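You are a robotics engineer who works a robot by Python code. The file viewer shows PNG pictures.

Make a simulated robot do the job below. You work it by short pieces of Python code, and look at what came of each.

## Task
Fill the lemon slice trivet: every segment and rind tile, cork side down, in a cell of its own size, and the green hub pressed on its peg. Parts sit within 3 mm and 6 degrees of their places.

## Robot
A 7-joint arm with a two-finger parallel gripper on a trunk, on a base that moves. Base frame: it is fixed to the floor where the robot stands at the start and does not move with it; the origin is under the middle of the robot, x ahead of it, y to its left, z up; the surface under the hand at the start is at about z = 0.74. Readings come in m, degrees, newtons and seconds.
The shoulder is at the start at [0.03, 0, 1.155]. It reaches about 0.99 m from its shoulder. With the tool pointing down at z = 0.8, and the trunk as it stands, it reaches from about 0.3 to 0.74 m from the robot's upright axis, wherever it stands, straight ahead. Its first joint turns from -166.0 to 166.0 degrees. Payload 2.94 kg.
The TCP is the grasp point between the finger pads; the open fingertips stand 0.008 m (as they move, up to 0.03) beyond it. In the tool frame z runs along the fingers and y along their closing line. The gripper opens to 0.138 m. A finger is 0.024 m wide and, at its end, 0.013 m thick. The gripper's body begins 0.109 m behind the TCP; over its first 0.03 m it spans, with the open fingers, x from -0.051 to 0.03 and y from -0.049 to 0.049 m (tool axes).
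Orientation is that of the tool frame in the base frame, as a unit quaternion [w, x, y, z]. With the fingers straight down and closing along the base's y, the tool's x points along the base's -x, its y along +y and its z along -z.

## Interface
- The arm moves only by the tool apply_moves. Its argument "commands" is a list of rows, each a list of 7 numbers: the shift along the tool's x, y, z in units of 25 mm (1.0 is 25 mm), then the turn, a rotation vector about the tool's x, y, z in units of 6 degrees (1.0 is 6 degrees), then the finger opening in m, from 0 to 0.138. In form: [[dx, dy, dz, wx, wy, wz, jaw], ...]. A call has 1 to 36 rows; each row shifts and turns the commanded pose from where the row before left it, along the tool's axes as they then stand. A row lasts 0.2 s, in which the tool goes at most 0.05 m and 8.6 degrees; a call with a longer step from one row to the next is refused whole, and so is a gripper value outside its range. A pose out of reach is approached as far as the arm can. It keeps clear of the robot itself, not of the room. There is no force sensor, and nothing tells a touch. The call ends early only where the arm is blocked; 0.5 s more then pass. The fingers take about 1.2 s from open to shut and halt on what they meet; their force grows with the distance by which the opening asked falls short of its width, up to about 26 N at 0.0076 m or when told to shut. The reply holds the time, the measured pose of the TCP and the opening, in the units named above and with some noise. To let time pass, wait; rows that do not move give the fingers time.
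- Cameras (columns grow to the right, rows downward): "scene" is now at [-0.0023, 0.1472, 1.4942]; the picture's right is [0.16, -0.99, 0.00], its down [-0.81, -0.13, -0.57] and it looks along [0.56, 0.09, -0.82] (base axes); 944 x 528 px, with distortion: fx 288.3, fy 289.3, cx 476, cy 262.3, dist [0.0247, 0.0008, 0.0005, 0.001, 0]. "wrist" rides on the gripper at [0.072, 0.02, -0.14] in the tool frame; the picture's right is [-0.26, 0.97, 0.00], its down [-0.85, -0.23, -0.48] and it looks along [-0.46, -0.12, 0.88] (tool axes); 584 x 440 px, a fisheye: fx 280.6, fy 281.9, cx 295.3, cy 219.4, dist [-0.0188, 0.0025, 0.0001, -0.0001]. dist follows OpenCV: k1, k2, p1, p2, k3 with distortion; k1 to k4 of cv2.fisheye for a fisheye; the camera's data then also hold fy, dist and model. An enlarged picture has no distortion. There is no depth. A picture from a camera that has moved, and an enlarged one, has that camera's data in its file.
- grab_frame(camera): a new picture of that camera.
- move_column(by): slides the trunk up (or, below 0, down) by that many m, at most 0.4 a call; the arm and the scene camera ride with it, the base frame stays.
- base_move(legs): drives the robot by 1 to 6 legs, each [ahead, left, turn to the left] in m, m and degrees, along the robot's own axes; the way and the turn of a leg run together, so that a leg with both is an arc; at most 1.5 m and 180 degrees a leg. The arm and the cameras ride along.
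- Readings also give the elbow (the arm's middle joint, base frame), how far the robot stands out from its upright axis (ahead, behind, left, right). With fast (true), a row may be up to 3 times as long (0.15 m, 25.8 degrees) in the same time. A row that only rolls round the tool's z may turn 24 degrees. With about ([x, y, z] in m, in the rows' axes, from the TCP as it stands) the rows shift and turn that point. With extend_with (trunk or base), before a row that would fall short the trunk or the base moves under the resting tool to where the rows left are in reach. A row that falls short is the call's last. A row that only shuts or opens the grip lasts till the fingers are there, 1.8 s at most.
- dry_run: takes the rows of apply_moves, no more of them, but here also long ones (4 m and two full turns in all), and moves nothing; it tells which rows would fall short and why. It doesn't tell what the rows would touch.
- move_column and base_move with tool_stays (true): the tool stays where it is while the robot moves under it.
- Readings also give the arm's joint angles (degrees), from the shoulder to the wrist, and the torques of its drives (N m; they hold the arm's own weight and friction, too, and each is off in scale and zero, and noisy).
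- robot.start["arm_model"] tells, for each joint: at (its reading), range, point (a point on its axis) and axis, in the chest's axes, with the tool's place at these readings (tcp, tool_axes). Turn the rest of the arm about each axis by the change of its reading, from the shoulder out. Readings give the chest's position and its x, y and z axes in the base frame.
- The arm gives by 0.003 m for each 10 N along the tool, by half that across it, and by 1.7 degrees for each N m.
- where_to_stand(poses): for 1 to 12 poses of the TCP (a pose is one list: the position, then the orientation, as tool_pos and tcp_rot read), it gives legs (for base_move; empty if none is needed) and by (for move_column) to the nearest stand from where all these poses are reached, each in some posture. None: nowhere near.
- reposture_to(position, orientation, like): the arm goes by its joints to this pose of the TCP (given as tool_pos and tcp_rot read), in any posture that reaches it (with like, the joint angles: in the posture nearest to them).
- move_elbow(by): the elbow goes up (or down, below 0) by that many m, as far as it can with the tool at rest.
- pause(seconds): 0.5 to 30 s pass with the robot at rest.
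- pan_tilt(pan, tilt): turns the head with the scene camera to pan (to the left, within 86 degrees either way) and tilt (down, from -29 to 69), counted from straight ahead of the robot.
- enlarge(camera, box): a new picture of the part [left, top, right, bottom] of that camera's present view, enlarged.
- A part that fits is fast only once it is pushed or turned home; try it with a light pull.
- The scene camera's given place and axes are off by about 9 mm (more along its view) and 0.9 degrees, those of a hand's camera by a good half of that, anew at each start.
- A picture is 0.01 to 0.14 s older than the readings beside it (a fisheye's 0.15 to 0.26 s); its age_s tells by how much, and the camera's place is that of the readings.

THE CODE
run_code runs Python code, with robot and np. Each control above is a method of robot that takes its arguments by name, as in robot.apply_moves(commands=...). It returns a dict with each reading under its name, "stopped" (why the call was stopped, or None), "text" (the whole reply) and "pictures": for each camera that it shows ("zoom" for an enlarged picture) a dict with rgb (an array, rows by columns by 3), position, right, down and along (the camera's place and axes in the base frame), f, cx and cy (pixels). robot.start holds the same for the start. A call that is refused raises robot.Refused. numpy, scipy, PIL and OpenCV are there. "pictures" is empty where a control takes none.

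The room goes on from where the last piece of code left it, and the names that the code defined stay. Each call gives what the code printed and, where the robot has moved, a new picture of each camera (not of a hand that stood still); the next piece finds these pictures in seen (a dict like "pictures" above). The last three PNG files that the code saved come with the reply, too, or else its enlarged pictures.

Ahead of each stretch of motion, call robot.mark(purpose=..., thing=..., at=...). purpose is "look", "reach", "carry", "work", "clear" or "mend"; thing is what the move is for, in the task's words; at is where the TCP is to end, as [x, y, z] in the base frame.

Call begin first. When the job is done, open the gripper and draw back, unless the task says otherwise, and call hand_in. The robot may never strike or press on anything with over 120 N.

Request:
begin()

```text
The code runs in /workdir/runs/start0.
t: 0.0
tool_pos: [0.3955, 0.0713, 1.0022]
tcp_rot: [0.0, 0.0, 1.0, 0.001]
opening: 0.138
joint angles: [-7.4, 11.2, 3.9, 124.5, -1.1, 44.3, 12.0]
joint torques: [0.01, -11.81, 0.6, -5.79, 0.15, -0.05, -0.02]
elbow: [0.132, 0.0142, 1.5032]
trunk travel left (down, up): [-0.375, 0.079]
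robot x, y, heading: [-0.0031, 0.0027, -0.1]
stands out: [0.446, 0.283, 0.283, 0.283]
chest position: [-0.0005, 0.0009, 1.1553]
chest axes: [[1.0, 0.0, 0.0], [0.0, 1.0, 0.0], [0.0, 0.0, 1.0]]
head pan, tilt: [9.0, 55.6]
at 0 s; pictures: scene, wrist
```

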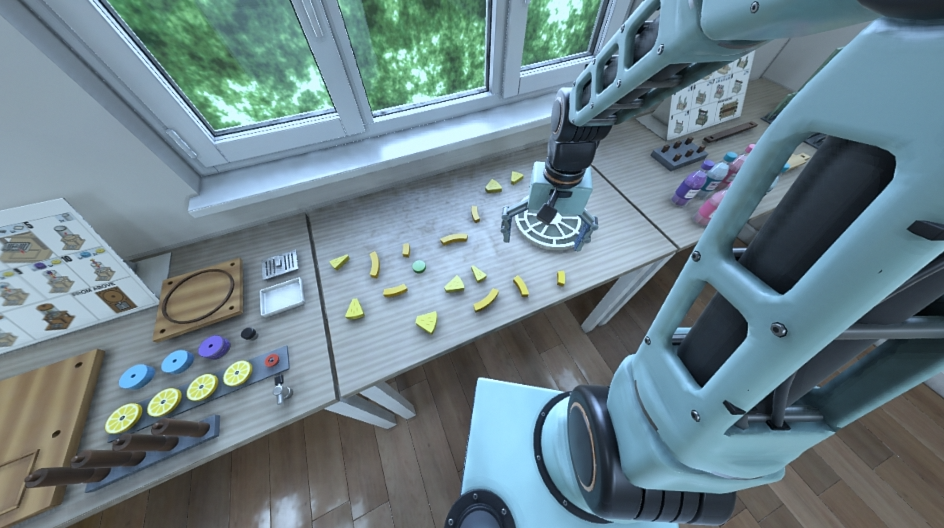

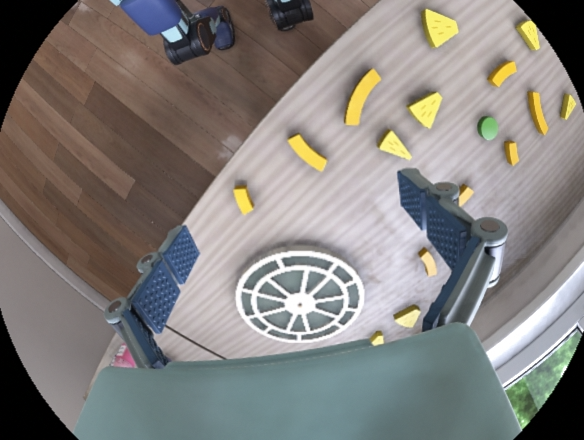

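```python
import numpy as np, cv2
from PIL import Image
print(robot.start.keys())
for k,v in robot.start.items():
    if k not in('pictures','text'): print(k,v)
for c,p in robot.start['pictures'].items():
    print(c,{k:v for k,v in p.items() if k!='rgb'})
r=robot.enlarge(camera='scene',box=[310,160,610,350])
print(r['text']); print({k:v for k,v in r['pictures']['zoom'].items() if k!='rgb'}, r['pictures']['zoom']['rgb'].shape)
r2=robot.enlarge(camera='wrist',box=[220,230,380,360])
print(r2['text']); print({k:v for k,v in r2['pictures']['zoom'].items() if k!='rgb'}, r2['pictures']['zoom']['rgb'].shape)
```

```text
dict_keys(['stopped', 'text', 't', 'tool_pos', 'tcp_rot', 'opening', 'joint angles', 'joint torques', 'elbow', 'trunk travel left (down, up)', 'robot x, y, heading', 'stands out', 'chest position', 'chest axes', 'head pan, tilt', 'pictures', 'arm_model'])
stopped None
t 0.0
tool_pos [0.3955, 0.0713, 1.0022]
tcp_rot [0.0, 0.0, 1.0, 0.001]
opening 0.138
joint angles [-7.4, 11.2, 3.9, 124.5, -1.1, 44.3, 12.0]
joint torques [0.01, -11.81, 0.6, -5.79, 0.15, -0.05, -0.02]
elbow [0.132, 0.0142, 1.5032]
trunk travel left (down, up) [-0.375, 0.079]
robot x, y, heading [-0.0031, 0.0027, -0.1]
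stands out [0.446, 0.283, 0.283, 0.283]
chest position [-0.0005, 0.0009, 1.1553]
chest axes [[1.0, 0.0, 0.0], [0.0, 1.0, 0.0], [0.0, 0.0, 1.0]]
head pan, tilt [9.0, 55.6]
arm_model {'at': [-7.39, 11.2, 3.94, 124.51, -1.09, 44.32, 12.03], 'range': [[-164.0, 164.0], [-84.0, 118.0], [-147.0, 147.0], [2.0, 147.0], [-164.0, 164.0], [-115.0, 115.0], [-172.0, 172.0]], 'point': [[0.03, 0.0, -0.14], [0.03, 0.0, 0.0], [0.0508, 0.0027, 0.1059], [0.1323, 0.0156, 0.3465], [0.2329, 0.0364, 0.2903], [0.3955, 0.0711, 0.12], [0.3955, 0.0711, 0.05]], 'axis': [[0.0, 0.0, -1.0], [-0.1285, 0.9917, 0.0], [0.1927, 0.025, 0.9809], [-0.1951, 0.9807, 0.0133], [0.6833, 0.1457, -0.7154], [-0.2084, 0.978, 0.0], [0.0, 0.0, -1.0]], 'slides': [False, False, False, False, False, False, False], 'tcp': [0.3955, 0.0711, -0.152], 'tool_axes': [[-1.0, 0.0, 0.0], [0.0, 1.0, 0.0], [0.0, 0.0, -1.0]]}
scene {'position': array([-0.0023,  0.1472,  1.4942]), 'right': array([ 0.1558, -0.9878,  0.    ]), 'down': array([-0.8146, -0.1285, -0.5656]), 'along': array([ 0.5587,  0.0881, -0.8247]), 'f': 288.3, 'cx': 476.0, 'cy': 262.3, 'fy': 289.3, 'dist': array([0.0247, 0.0008, 0.0005, 0.001 , 0.    ]), 'model': 'radial', 'age_s': 0.107}
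wrist {'position': array([0.3241, 0.0908, 1.1436]), 'right': array([2.612e-01, 9.653e-01, 8.000e-04]), 'down': array([ 0.8486, -0.2299,  0.4764]), 'along': array([ 0.4601, -0.1238, -0.8792]), 'f': 280.6, 'cx': 295.3, 'cy': 219.4, 'fy': 281.9, 'dist': array([-0.0188,  0.0025,  0.0001, -0.0001]), 'model': 'fisheye', 'age_s': 0.168}
2.77 times; it has an f, cx and cy of its own
{'position': array([-0.0023,  0.1472,  1.4942]), 'right': array([ 0.1558, -0.9878,  0.    ]), 'down': array([-0.8146, -0.1285, -0.5656]), 'along': array([ 0.5587,  0.0881, -0.8247]), 'f': 798.3, 'cx': 516.0, 'cy': 281.5, 'age_s': 0.107} (523, 944, 3)
3.21 times; it has an f, cx and cy of its own
{'position': array([0.3241, 0.0908, 1.1436]), 'right': array([2.612e-01, 9.653e-01, 8.000e-04]), 'down': array([ 0.8486, -0.2299,  0.4764]), 'along': array([ 0.4601, -0.1238, -0.8792]), 'f': 901.8, 'cx': 273.4, 'cy': 18.5, 'age_s': 0.168} (584, 584, 3)
at 0 s; pictures: 002_zoom.png, 003_zoom.png
```

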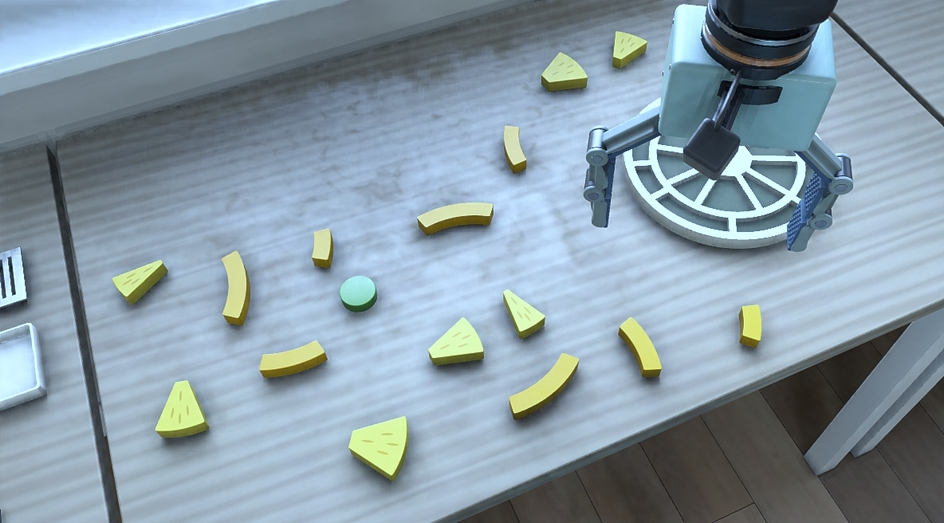

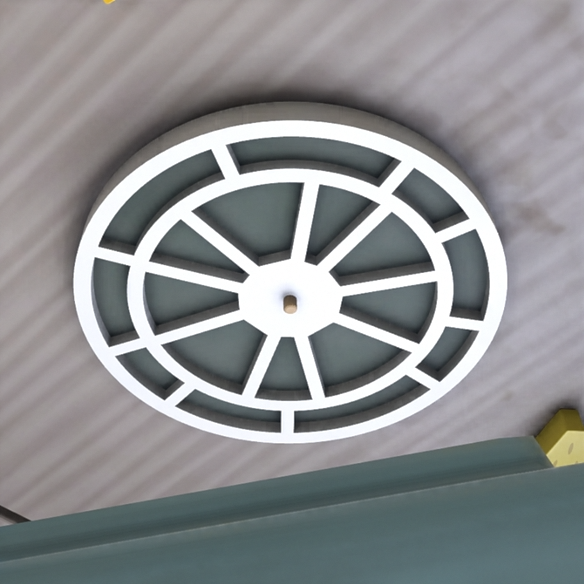

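```python
import os
print(os.getcwd(), os.listdir('.'))
def z(cam,box,name=None):
    r=robot.enlarge(camera=cam,box=box)
    p=r['pictures']['zoom']
    if name: Image.fromarray(p['rgb']).save(name)
    return p
z1=z('scene',[470,110,770,290])
z2=z('scene',[320,230,480,345])
z3=z('scene',[430,215,590,325])
```

```text
/workdir/runs/start0 ['now.json', '.link', '.new', '.mark', '.shown', 'printed.txt', 'pics']
at 0 s; pictures: 004_zoom.png, 005_zoom.png, 006_zoom.png
```

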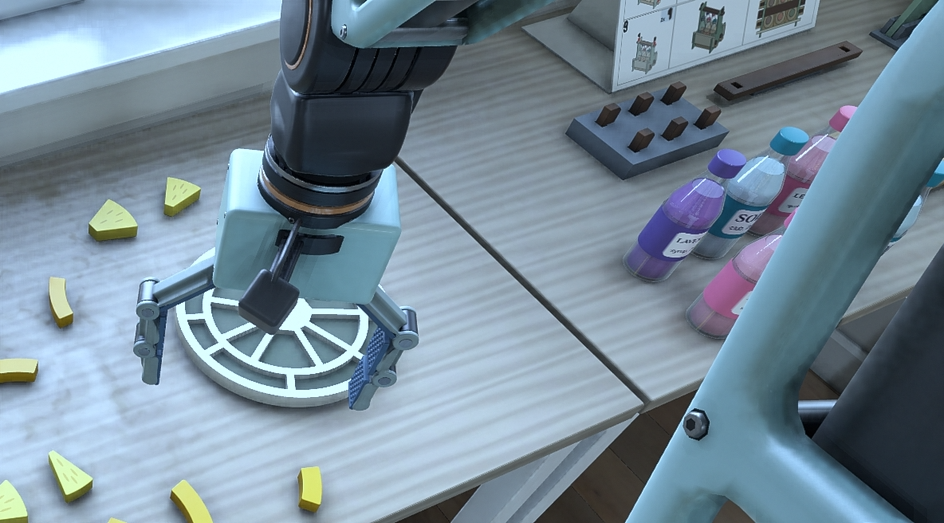

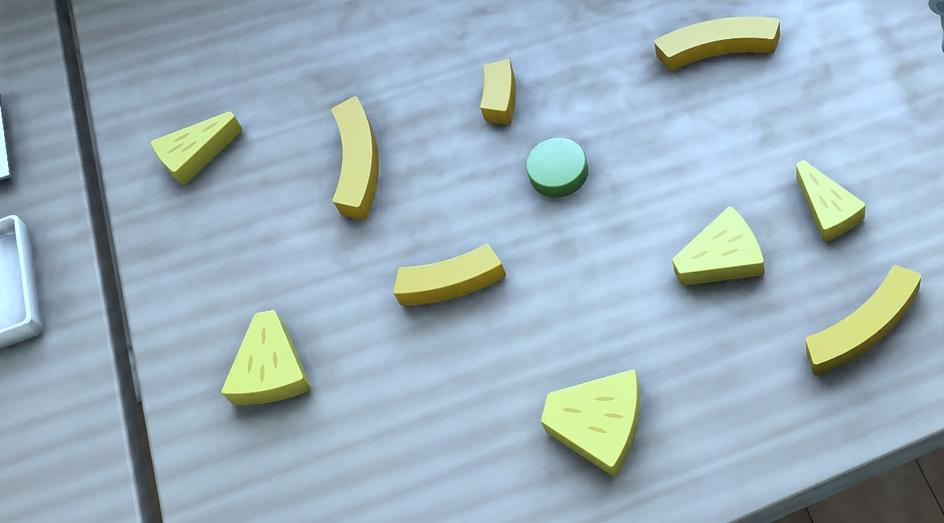

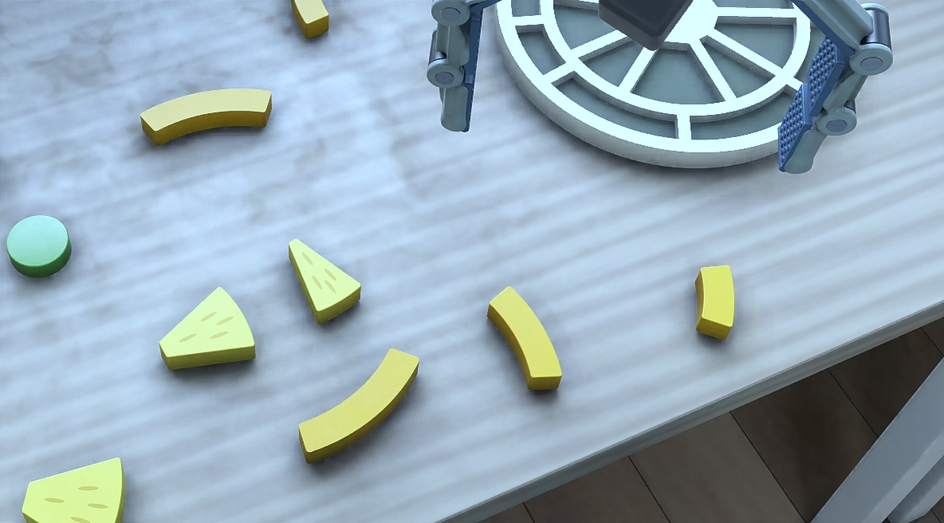

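```python
from scipy.spatial.transform import Rotation as Rot
from scipy.optimize import least_squares
def q2R(q): return Rot.from_quat([q[1],q[2],q[3],q[0]]).as_matrix()
def R2q(R):
    q=Rot.from_matrix(R).as_quat(); return [q[3],q[0],q[1],q[2]]
def camR(p):
    M=np.stack([p['right'],p['down'],p['along']],1)
    u,s,vt=np.linalg.svd(M); return u@vt
def proj(p,P):
    P=np.asarray(P,float); X=(P-p['position'])@camR(p)
    x=X[...,0]/X[...,2]; y=X[...,1]/X[...,2]
    m=p.get('model'); fy=p.get('fy',p['f'])
    if m=='fisheye':
        r=np.hypot(X[...,0],X[...,1])+1e-12; th=np.arctan2(r,X[...,2]); k=p['dist']
        td=th*(1+k[0]*th**2+k[1]*th**4+k[2]*th**6+k[3]*th**8); x=X[...,0]/r*td; y=X[...,1]/r*td
    elif m=='radial':
        k1,k2,p1,p2,k3=p['dist']; r2=x*x+y*y; s=1+k1*r2+k2*r2**2+k3*r2**3
        x,y=x*s+2*p1*x*y+p2*(r2+2*x*x), y*s+p1*(r2+2*y*y)+2*p2*x*y
    return np.stack([x*p['f']+p['cx'],y*fy+p['cy']],-1)
def ray(p,uv):
    uv=np.asarray(uv,float); sh=uv.shape[:-1]; uv=uv.reshape(-1,2)
    m=p.get('model'); fy=p.get('fy',p['f'])
    K=np.array([[p['f'],0,p['cx']],[0,fy,p['cy']],[0,0,1]])
    if m=='fisheye': n=cv2.fisheye.undistortPoints(uv[:,None],K,np.array(p['dist']))[:,0]
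    elif m=='radial': n=cv2.undistortPoints(uv[:,None],K,np.array(p['dist']))[:,0]
    else: n=(uv-[p['cx'],p['cy']])/[p['f'],fy]
    d=np.c_[n,np.ones(len(n))]@camR(p).T
    d/=np.linalg.norm(d,axis=1)[:,None]
    return d.reshape(*sh,3)
def back(p,uv,zz):
    d=ray(p,uv); t=(zz-p['position'][2])/d[...,2]
    return p['position']+d*t[...,None]
def tri(obs):
    A=np.zeros((3,3));b=np.zeros(3)
    for p,uv in obs:
        d=ray(p,uv);M=np.eye(3)-np.outer(d,d);A+=M;b+=M@p['position']
    X=np.linalg.solve(A,b)
    return X,[np.round(proj(p,X)-uv,1) for p,uv in obs]
def topdown(p,xr,yr,zz,res):
    # picture: up = +x, left = +y
    xs=np.arange(xr[1],xr[0],-res); ys=np.arange(yr[1],yr[0],-res)
    X,Y=np.meshgrid(xs,ys,indexing='ij')
    uv=proj(p,np.stack([X,Y,np.full_like(X,zz)],-1)).astype(np.float32)
    return cv2.remap(p['rgb'],uv[...,0],uv[...,1],cv2.INTER_CUBIC)
def grid(img,xr,yr,res,step=0.05):
    img=img.copy()
    for x in np.arange(np.ceil(xr[0]/step)*step,xr[1],step):
        r=int(round((xr[1]-x)/res)); cv2.line(img,(0,r),(12,r),(255,0,0),1); cv2.putText(img,'%.2f'%x,(14,r+4),0,0.4,(255,0,0),1)
    for y in np.arange(np.ceil(yr[0]/step)*step,yr[1],step):
        c=int(round((yr[1]-y)/res)); cv2.line(img,(c,0),(c,12),(255,0,0),1); cv2.putText(img,'%.2f'%y,(c-14,24),0,0.4,(255,0,0),1)
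    return img
S0=robot.start['pictures']['scene']; W0=robot.start['pictures']['wrist']
zs0=r['pictures']['zoom']; zw0=r2['pictures']['zoom']
print(tri([(zs0,(358,290)),(W0,(488,128))]))
print(tri([(z3,(684,120)),(zw0,(228,172))]))
print(tri([(z3,(716,295)),(W0,(243,200))]))
print(tri([(zs0,(564,70)),(W0,(408,319))]))
xr=(0.25,0.8);yr=(-0.3,0.6)
Image.fromarray(grid(topdown(zs0,xr,yr,0.755,0.0007),xr,yr,0.0007)).save('a.png')
Image.fromarray(grid(topdown(W0,xr,yr,0.755,0.0007),xr,yr,0.0007)).save('b.png')
```

```text
(array([0.45392528, 0.39420668, 0.75175105]), [array([2.7, 6.4]), array([3.2, 3.2])])
(array([0.55404635, 0.00670575, 0.83588557]), [array([-4.1,  2.1]), array([-4.4,  4.7])])
(array([ 0.46036574, -0.02301057,  0.7916653 ]), [array([-3.1,  0.9]), array([-1.1,  0.8])])
(array([0.87949515, 0.22042448, 0.72853262]), [array([-2.1,  3.4]), array([-0.5,  2.2])])
at 0 s; pictures: a.png, b.png
```

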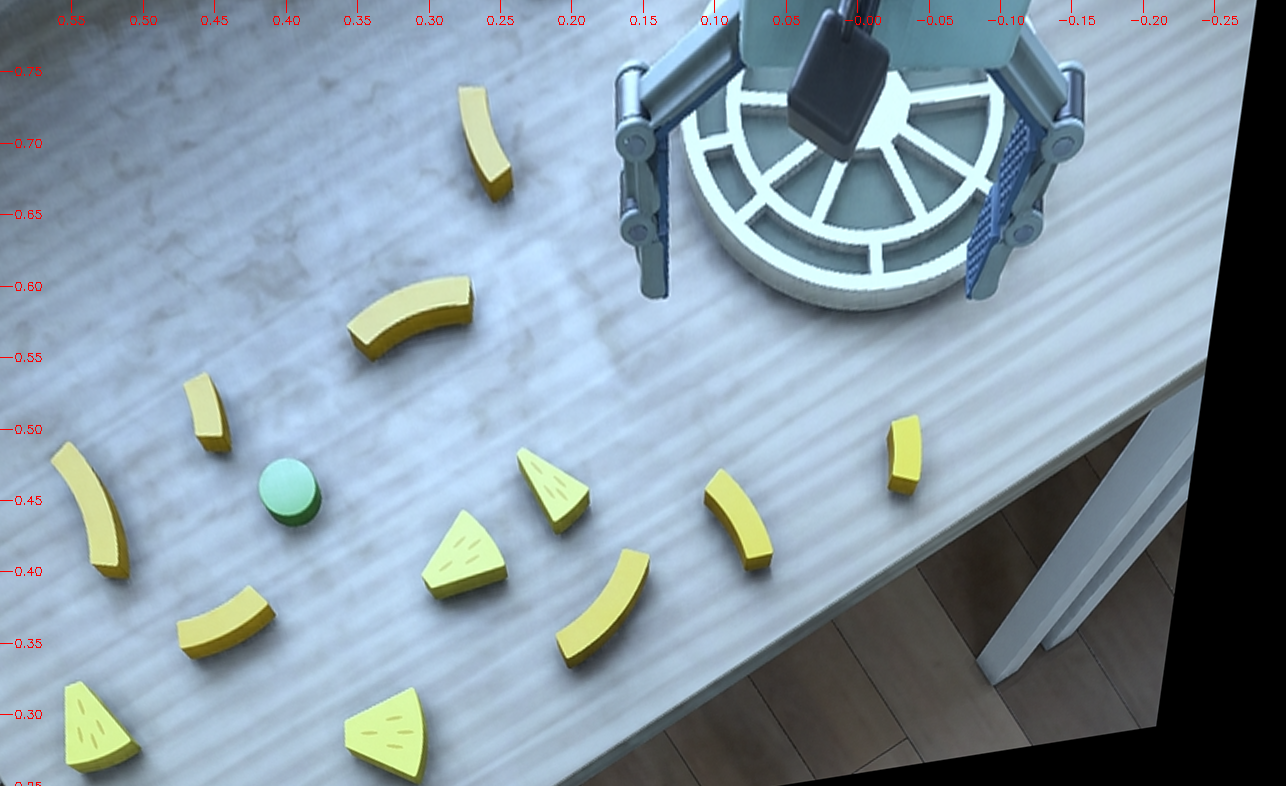

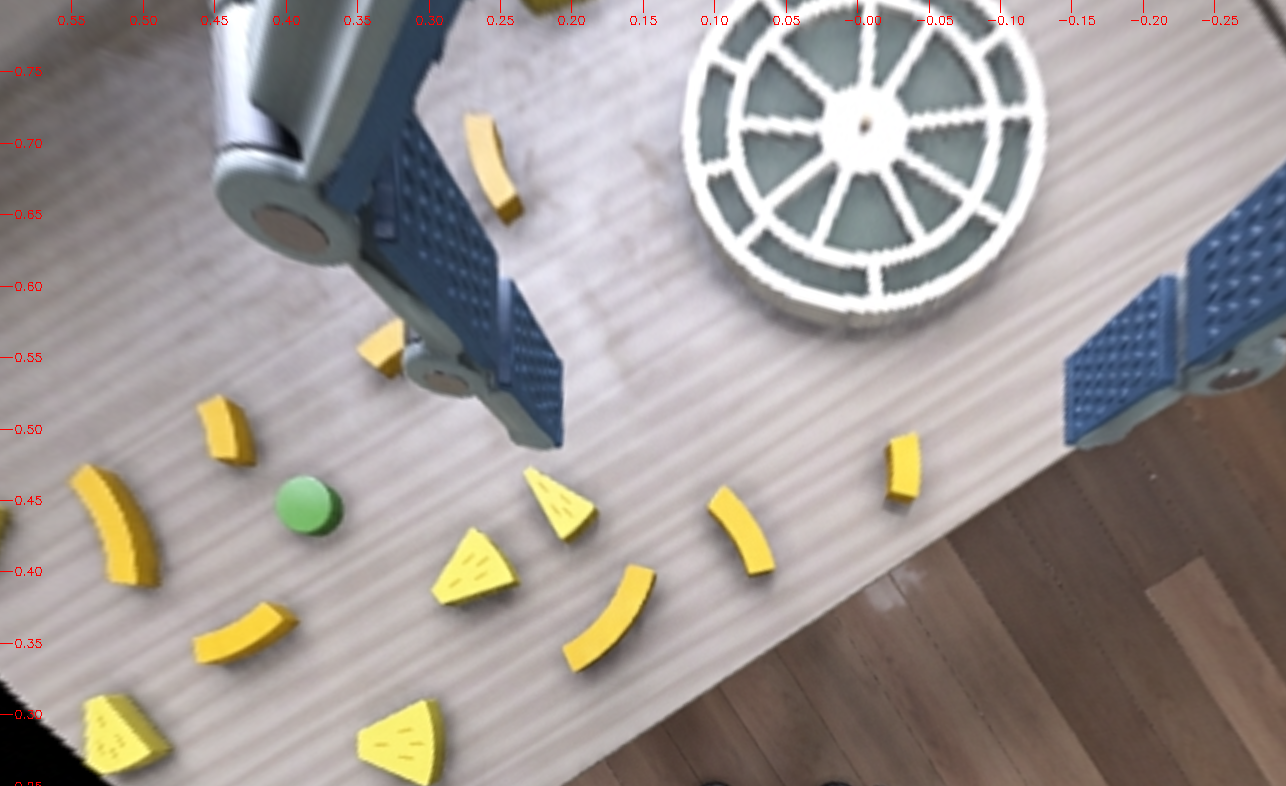

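```python
za=z('wrist',[100,0,340,120])
zb=z('scene',[300,240,700,528])
zc=z('wrist',[380,150,520,290])
for zz in (0.05,0.2,0.4): print(zz, back(W0,np.array([[228,40],[175,60],[290,25],[160,20]]),zz).round(3))
for zz in (0.74,0.8,0.9,1.0): print(zz, back(S0,np.array([[478,378],[570,392]]),zz).round(3))
print(back(S0,np.array([[339,397],[677,250],[308,215],[560,140]]),0.74).round(3))
print(back(S0,np.array([[390,428],[412,418],[587,333]]),0.0).round(3))
```

```text
0.05 [[ 0.091 -0.108  0.05 ]
 [ 0.084 -0.336  0.05 ]
 [ 0.106  0.13   0.05 ]
 [-0.115 -0.349  0.05 ]]
0.2 [[ 0.123 -0.081  0.2  ]
 [ 0.117 -0.277  0.2  ]
 [ 0.136  0.125  0.2  ]
 [-0.055 -0.289  0.2  ]]
0.4 [[ 0.166 -0.044  0.4  ]
 [ 0.161 -0.199  0.4  ]
 [ 0.176  0.118  0.4  ]
 [ 0.026 -0.208  0.4  ]]
0.74 [[ 0.167  0.169  0.74 ]
 [ 0.171 -0.055  0.74 ]]
0.8 [[ 0.153  0.167  0.8  ]
 [ 0.157 -0.039  0.8  ]]
0.9 [[ 0.131  0.164  0.9  ]
 [ 0.134 -0.012  0.9  ]]
1.0 [[0.109 0.161 1.   ]
 [0.111 0.015 1.   ]]
[[ 0.074  0.49   0.74 ]
 [ 0.657 -0.404  0.74 ]
 [ 0.616  0.848  0.74 ]
 [ 1.213 -0.037  0.74 ]]
[[ 0.064  0.548  0.   ]
 [ 0.117  0.462  0.   ]
 [ 0.651 -0.351  0.   ]]
at 0 s; pictures: 007_zoom.png, 008_zoom.png, 009_zoom.png
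```

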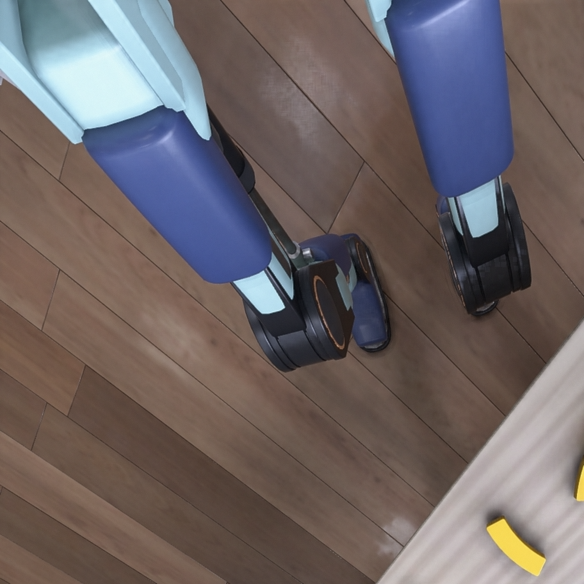

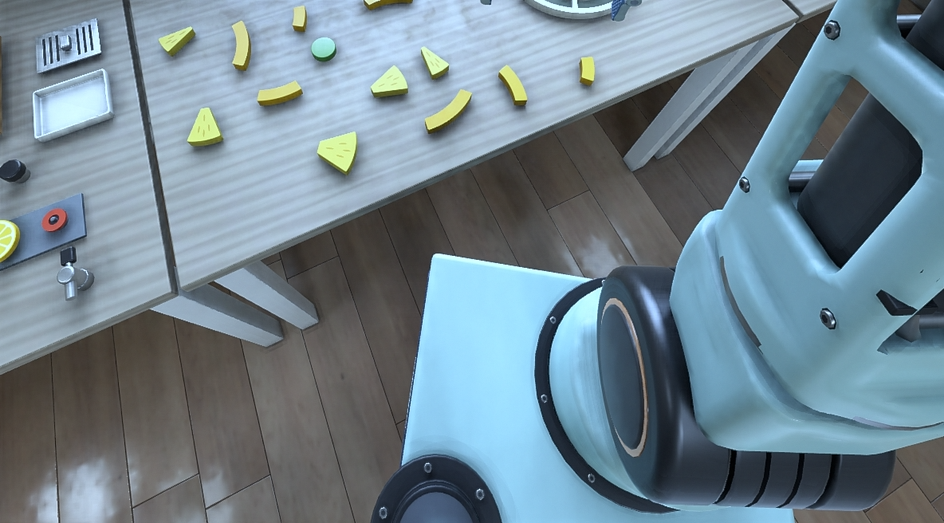

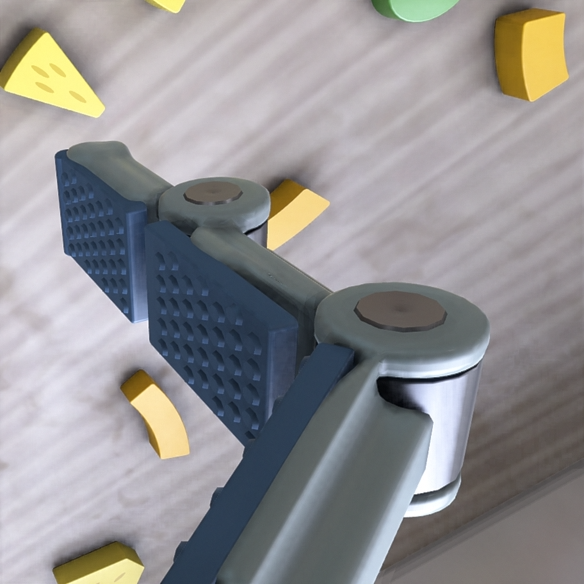

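```python
ang=np.radians(33.1); U=np.array([np.cos(ang),np.sin(ang)]); V=np.array([-U[1],U[0]])
pix={'sA':(140,279),'sB':(182,408),'sC':(382,443),'sD':(458,341),'sE':(524,311),'sF':(564,70),'sG':(629,46),
'r1':(238,285),'r2':(322,245),'r3':(293,356),'r4':(455,213),'r5':(513,146),'r6':(545,386),'r7':(641,344),'r8':(751,322),'hub':(358,290)}
wp={'sA':(568,106),'sB':(530,33),'sC':(441,27),'sD':(427,109),'sE':(395,147),'sF':(408,319),'sG':(377,340),'r1':(540,112),'r2':(513,153),'r3':(504,74),'r5':(428,263),'r6':(360,96),'r7':(307,153),'r8':(243,200),'hub':(488,128)}
P0={}
for k,uv in pix.items():
    a=back(zs0,np.array(uv,float),0.758); b=back(W0,np.array(wp.get(k,(300,300)),float),0.758)
    P0[k]=a
    print(k,a[:2].round(3),b[:2].round(3),'uv',round(a[:2]@U,3),round(a[:2]@V,3))
def Rdown(yaw):
    return Rot.from_euler('z',yaw,degrees=True).as_matrix()@np.diag([-1.,1,-1])
def pose(p,yaw): return [float(x) for x in p]+[float(x) for x in R2q(Rdown(yaw))]
for ks in (['sF'],['sA'],['sA','sF','sG','r8','sC','sB']):
    r=robot.where_to_stand(poses=[pose([P0[k][0],P0[k][1],0.775],30) for k in ks]+[pose([0.8,-0.05,0.8],30)])
    print(ks,r['text'])
```

```text
sA [0.434 0.643] [0.422 0.623] uv 0.715 0.301
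sB [0.291 0.535] [0.284 0.516] uv 0.536 0.289
sC [0.286 0.326] [0.28  0.318] uv 0.418 0.117
sD [0.411 0.275] [0.401 0.268] uv 0.494 0.006
sE [0.459 0.211] [0.448 0.208] uv 0.5 -0.074
sF [0.853 0.216] [0.832 0.212] uv 0.832 -0.285
sG [0.917 0.132] [0.882 0.137] uv 0.84 -0.39
r1 [0.443 0.531] [0.429 0.522] uv 0.662 0.203
r2 [0.512 0.455] [0.498 0.443] uv 0.677 0.102
r3 [0.366 0.443] [0.358 0.43 ] uv 0.548 0.171
r4 [0.583 0.313] [ 0.697 -0.   ] uv 0.659 -0.056
r5 [0.701 0.262] [0.682 0.254] uv 0.731 -0.163
r6 [0.373 0.176] [0.365 0.171] uv 0.408 -0.056
r7 [0.438 0.082] [0.428 0.08 ] uv 0.412 -0.17
r8 [ 0.484 -0.033] [ 0.473 -0.032] uv 0.387 -0.292
hub [0.458 0.397] [0.446 0.382] uv 0.601 0.083
['sF'] legs: [[0.225, 0.0, 0.0], [0.0, 0.0, 30.0]]
by: -0.1
['sA'] legs: [[0.225, 0.0, 0.0], [0.0, 0.0, 30.0]]
by: -0.1
['sA', 'sF', 'sG', 'r8', 'sC', 'sB'] legs: None
by: None
at 0 s; pictures: scene, wrist
```

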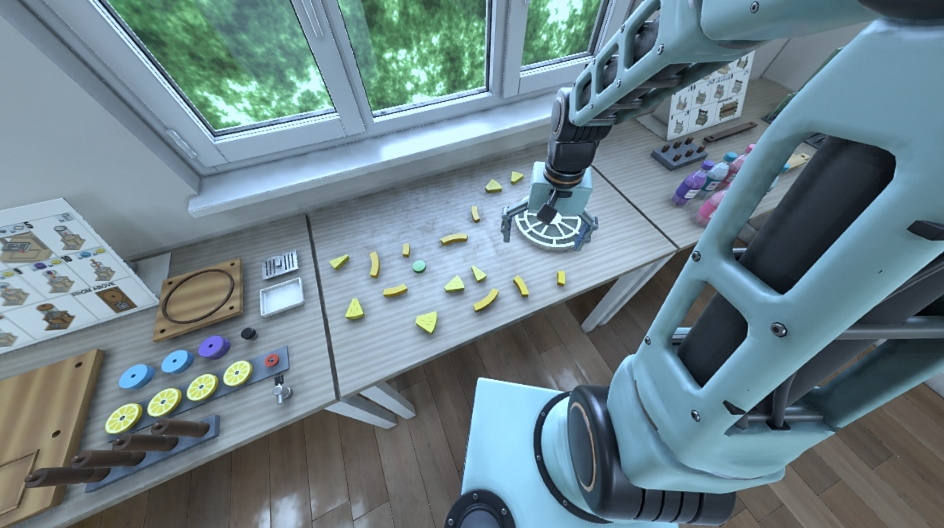

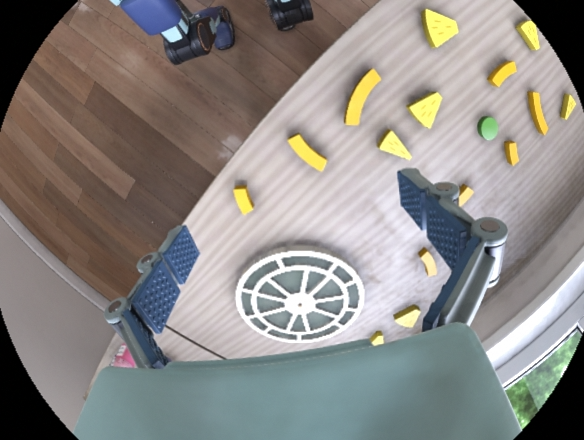

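```python
def uv2xy(u,v): return U*u+V*v
for u,v in [(0.80,-0.3),(0.84,-0.3),(0.88,-0.3),(0.92,-0.3),(0.96,-0.3),(1.0,-0.3),(1.1,-0.3),(0.8,0),(0.85,0),(0.9,0),(0.95,0),(1.0,0),(1.1,0)]:
    r=robot.where_to_stand(poses=[pose(list(uv2xy(u,v))+[0.8],30)])
    L=r.get('legs')
    print(u,v,r['text'].replace('\n',' '), None if not L else (round(np.array(L[0][:2])@U,3),round(np.array(L[0][:2])@V,3)))
```

```text
0.8 -0.3 legs: [[0.225, 0.0, 0.0], [0.0, 0.0, 30.0]] by: -0.1 (np.float64(0.188), np.float64(-0.123))
0.84 -0.3 legs: [[0.225, 0.0, 0.0], [0.0, 0.0, 30.0]] by: -0.1 (np.float64(0.188), np.float64(-0.123))
0.88 -0.3 legs: None by: None None
0.92 -0.3 legs: None by: None None
0.96 -0.3 legs: None by: None None
1.0 -0.3 legs: None by: None None
1.1 -0.3 legs: None by: None None
0.8 0 legs: [[0.225, 0.0, 0.0], [0.0, 0.0, 30.0]] by: -0.1 (np.float64(0.188), np.float64(-0.123))
0.85 0 legs: [[0.225, 0.0, 0.0], [0.0, 0.0, 30.0]] by: -0.1 (np.float64(0.188), np.float64(-0.123))
0.9 0 legs: None by: None None
0.95 0 legs: None by: None None
1.0 0 legs: None by: None None
1.1 0 legs: None by: None None
at 0 s; pictures: scene, wrist
```

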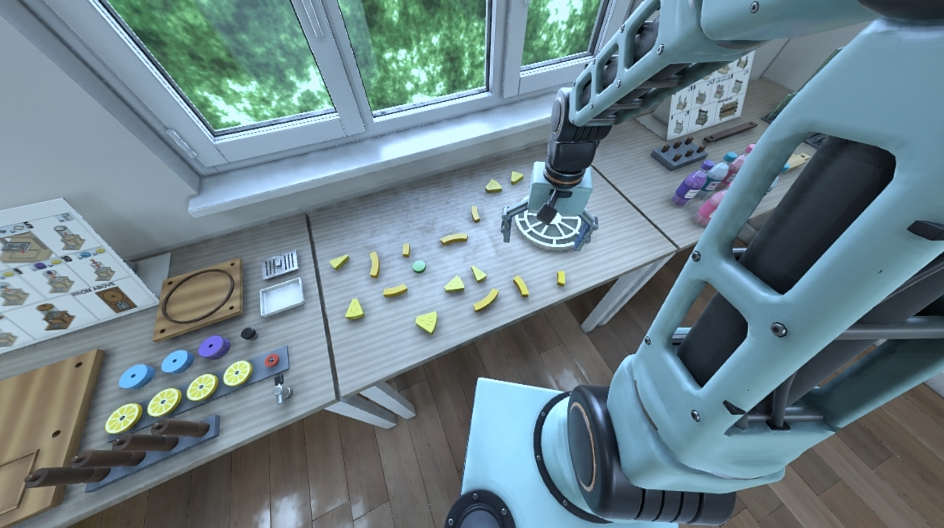

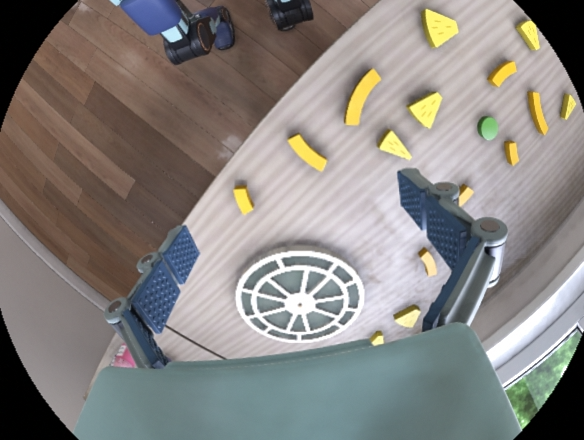

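```python
xr=(0.57,0.86);yr=(-0.15,0.14)
Image.fromarray(grid(topdown(zw0,xr,yr,0.755,0.0003),xr,yr,0.0003)).save('a.png')
cur={'p':np.array(robot.start['tool_pos']),'R':q2R(robot.start['tcp_rot']),'j':0.138}
def row(p0,R0,p1,R1,j):
    d=R0.T@(np.asarray(p1)-p0)/0.025; w=Rot.from_matrix(R0.T@R1).as_rotvec(degrees=True)/6
    return [float(x) for x in d]+[float(x) for x in w]+[float(j)]
for x,y in [(0.3,0),(0.27,0),(0.24,0),(0.21,0),(0.72,0),(0.74,0),(0.67,-0.26),(0.55,0.42)]:
    for yaw in (0,90):
        r=robot.dry_run(commands=[row(cur['p'],cur['R'],[x,y,0.775],Rdown(yaw),0.05)])
        print(x,y,yaw,r['text'])
```

```text
0.3 0 0 every row is in reach
0.3 0 90 every row is in reach
0.27 0 0 would fall short: row 1 (row 1: joint 4 at its end (1 is at the shoulder); short by 0.023 m and 0.0 degrees; the last pose is in reach with the trunk moved by 0.05 m; with extend_with the robot looks for a place from which the rows are in reach)
0.27 0 90 would fall short: row 1 (row 1: joint 4 at its end (1 is at the shoulder); short by 0.025 m and 8.0 degrees; the last pose is in reach with the trunk moved by 0.05 m; with extend_with the robot looks for a place from which the rows are in reach)
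0.24 0 0 would fall short: row 1 (row 1: joint 4 at its end (1 is at the shoulder); short by 0.1 m and 0.0 degrees; the last pose is in reach with the trunk moved by -0.3 m; with extend_with the robot looks for a place from which the rows are in reach)
0.24 0 90 would fall short: row 1 (row 1: joint 4 at its end (1 is at the shoulder); short by 0.099 m and 32.0 degrees; the last pose is in reach with the trunk moved by -0.3 m; with extend_with the robot looks for a place from which the rows are in reach)
0.21 0 0 would fall short: row 1 (row 1: joint 4 at its end (1 is at the shoulder); short by 0.14 m and 0.0 degrees; the last pose is in reach with the trunk moved by -0.35 m; with extend_with the robot looks for a place from which the rows are in reach)
0.21 0 90 would fall short: row 1 (row 1: joint 4 at its end (1 is at the shoulder); short by 0.138 m and 41.0 degrees; the last pose is in reach with the trunk moved by -0.35 m; with extend_with the robot looks for a place from which the rows are in reach)
0.72 0 0 every row is in reach
0.72 0 90 every row is in reach
0.74 0 0 would fall short: row 1 (row 1: the arm is stretched; short by 0.006 m and 0.0 degrees; the last pose is in reach with the trunk moved by -0.05 m; with extend_with the robot looks for a place from which the rows are in reach)
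0.74 0 90 would fall short: row 1 (row 1: the arm is stretched; short by 0.005 m and 1.0 degrees; the last pose is in reach with the trunk moved by -0.05 m; with extend_with the robot looks for a place from which the rows are in reach)
0.67 -0.26 0 every row is in reach
0.67 -0.26 90 every row is in reach
0.55 0.42 0 every row is in reach
0.55 0.42 90 every row is in reach
at 0 s; pictures: scene, wrist, a.png
```

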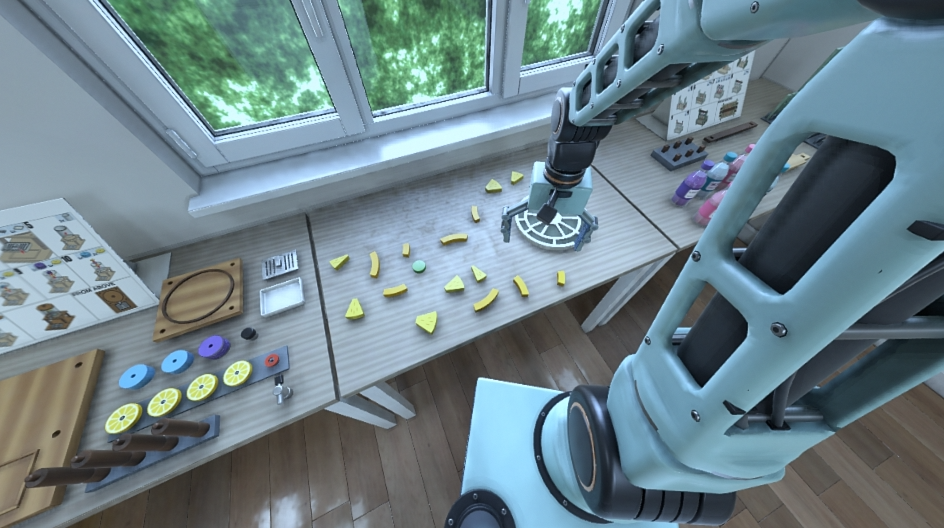

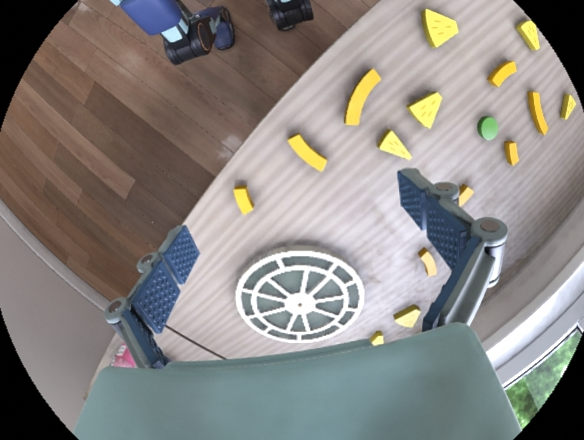

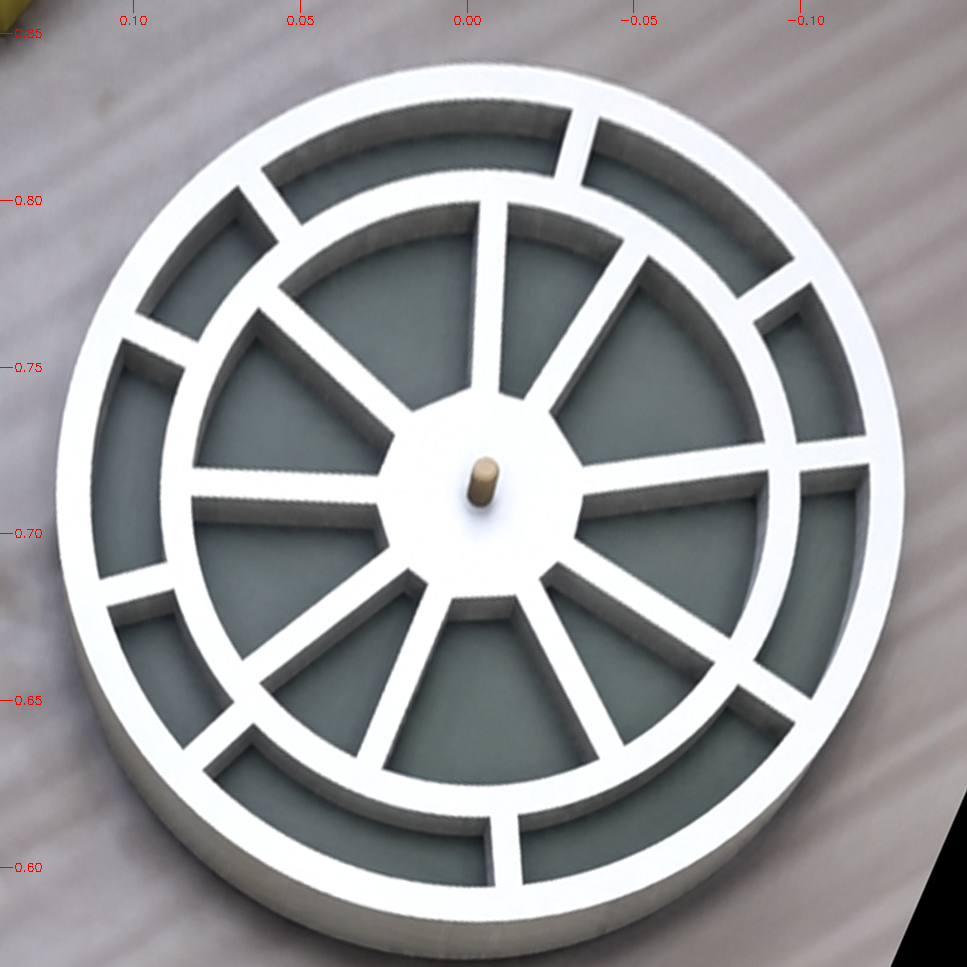

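```python
for i in range(4):
    r=robot.grab_frame(camera='wrist'); p=r['pictures']['wrist']
    print({k:v for k,v in r.items() if k not in('pictures','text')}, p['position'],p['right'],p['along'])
za=z('wrist',[335,55,435,180])
zb=z('wrist',[460,50,560,170])
zc=z('scene',[440,120,600,215])
```

```text
{'stopped': None, 'taken': ''} [0.3241 0.0908 1.1436] [2.612e-01 9.653e-01 8.000e-04] [ 0.4601 -0.1238 -0.8792]
{'stopped': None, 'taken': ''} [0.3241 0.0908 1.1436] [2.612e-01 9.653e-01 8.000e-04] [ 0.4601 -0.1238 -0.8792]
{'stopped': None, 'taken': ''} [0.3241 0.0908 1.1436] [2.612e-01 9.653e-01 8.000e-04] [ 0.4601 -0.1238 -0.8792]
{'stopped': None, 'taken': ''} [0.3241 0.0908 1.1436] [2.612e-01 9.653e-01 8.000e-04] [ 0.4601 -0.1238 -0.8792]
at 0 s; pictures: 049_zoom.png, 050_zoom.png, 051_zoom.png
```

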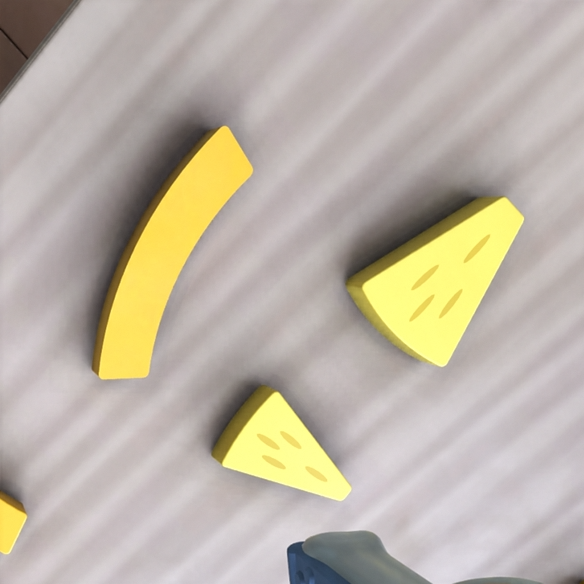

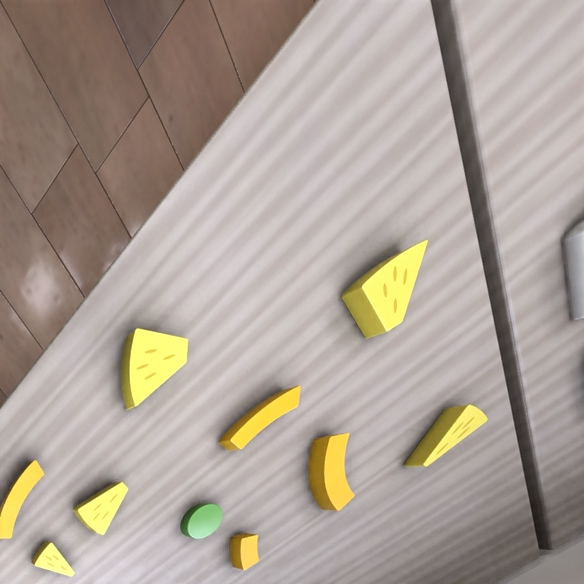

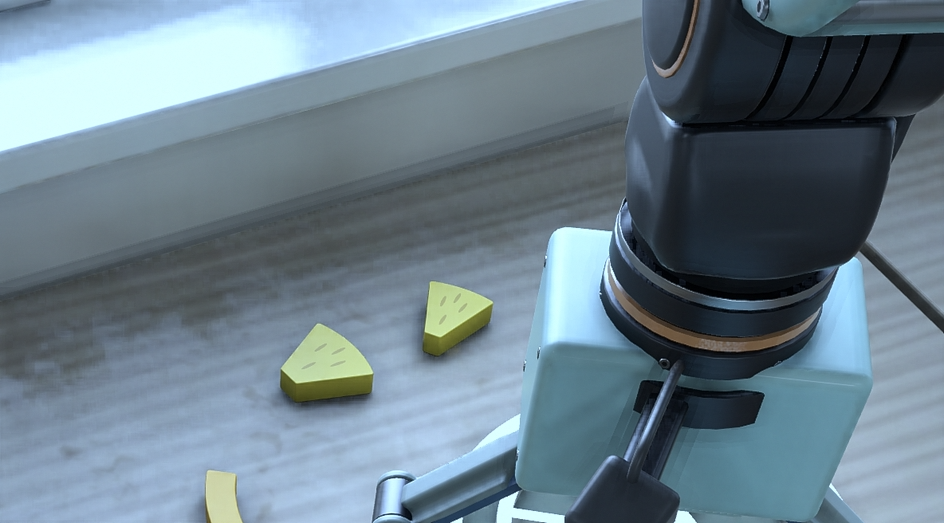

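```python
import time,pickle
VIEWS=[]   # all kept wrist pictures
VIEWS.append(dict(tag='start',tool_pos=robot.start['tool_pos'],tcp_rot=robot.start['tcp_rot'],op=0.138,pics=[W0,zw0,za,zb]))
def leg_to(r,xy,hd):
    x0,y0,h0=r
    th=np.radians(hd-h0); d=Rot.from_euler('z',-h0,degrees=True).as_matrix()[:2,:2]@(np.array(xy)-[x0,y0])
    if abs(th)>1e-6:
        Vm=np.array([[np.sin(th),-(1-np.cos(th))],[1-np.cos(th),np.sin(th)]])/th
        d=np.linalg.solve(Vm,d)
    return [float(d[0]),float(d[1]),float(hd-h0)]
tgt=uv2xy(0.085,-0.15)
L=leg_to((0,0,0),tgt,33); print(tgt,L)
hp=tgt+Rot.from_euler('z',33,degrees=True).as_matrix()[:2,:2]@np.array([0.3955,0.0713])
robot.mark(purpose='reach',thing='rind tile',at=[float(hp[0]),float(hp[1]),1.002])
r=robot.base_move(legs=[L]); print(r['text']); last=r
```

```text
[ 0.15312139 -0.07923914] [0.12604566913534704, -0.12113223766496788, 33.0]
t: 2.0
tool_pos: [0.4467, 0.1926, 1.0023]
tcp_rot: [-0.001, -0.28, 0.96, 0.001]
opening: 0.138
joint angles: [-7.4, 11.2, 3.9, 124.5, -1.1, 44.3, 12.1]
joint torques: [0.6, -12.27, 0.39, -5.85, 0.26, -0.2, -0.02]
elbow: [0.2516, 0.0066, 1.5011]
trunk travel left (down, up): [-0.375, 0.079]
robot x, y, heading: [0.1503, -0.0756, 32.4]
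stands out: [0.446, 0.283, 0.283, 0.283]
chest position: [0.1524, -0.0798, 1.1537]
chest axes: [[0.8432, 0.5376, 0.0003], [-0.5376, 0.8432, 0.0], [-0.0002, -0.0002, 1.0]]
head pan, tilt: [9.0, 55.6]
at 2 s; pictures: scene, wrist
```

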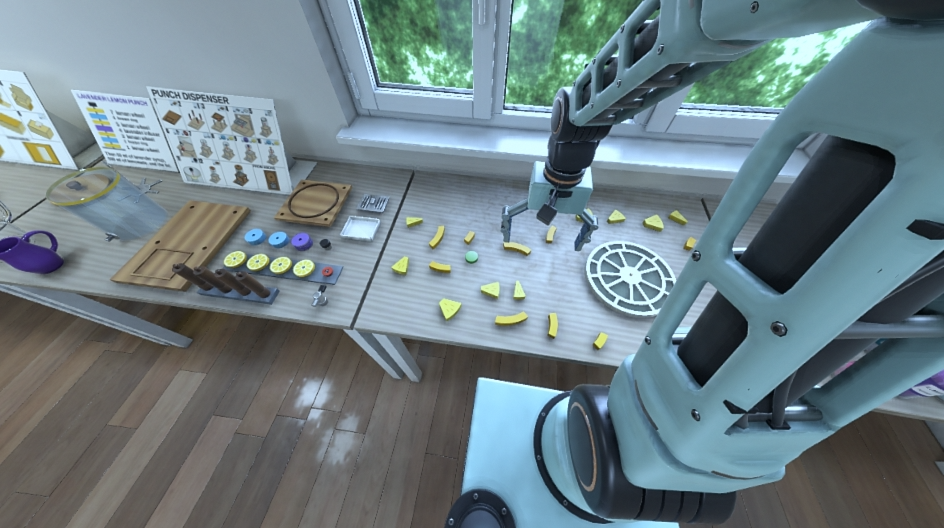

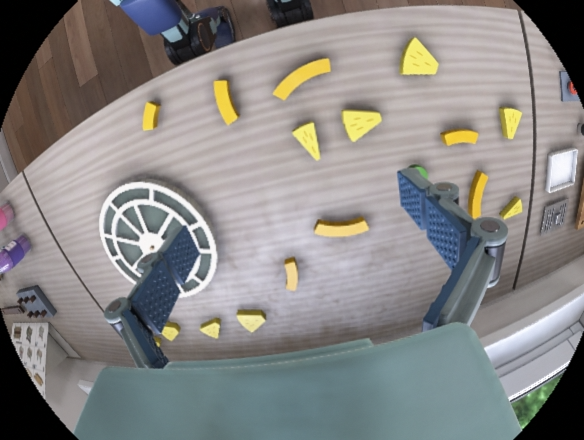

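```python
S1=seen['scene'];W1=seen['wrist']
print(W1['position'],W1['right'],W1['along'])
zs1=z('scene',[570,180,730,330])
zs1b=z('scene',[380,200,620,360])
w1a=z('wrist',[200,40,390,180]); w1b=z('wrist',[90,170,230,310]); w1c=z('wrist',[270,200,380,310]); w1d=z('wrist',[140,290,280,360]); w1e=z('wrist',[390,30,530,170]); w1f=z('wrist',[120,60,250,150])
VIEWS.append(dict(tag='stand1',tool_pos=last['tool_pos'],tcp_rot=last['tcp_rot'],op=0.138,pics=[W1,w1a,w1b,w1c,w1d,w1e,w1f]))
Image.fromarray(zs1['rgb']).save('a.png')
Image.fromarray(np.vstack([np.hstack([w1a['rgb'],w1b['rgb']]),np.hstack([w1c['rgb'],w1d['rgb']])])).save('b.png')
xr=(0.2,1.1);yr=(-0.3,0.7)
Image.fromarray(grid(topdown(S1,xr,yr,0.757,0.001),xr,yr,0.001)).save('c.png')
```

```text
[0.3748 0.1709 1.1426] [-2.957e-01  9.553e-01 -2.000e-04] [ 0.4549  0.1406 -0.8794]
at 2 s; pictures: a.png, b.png, c.png
```

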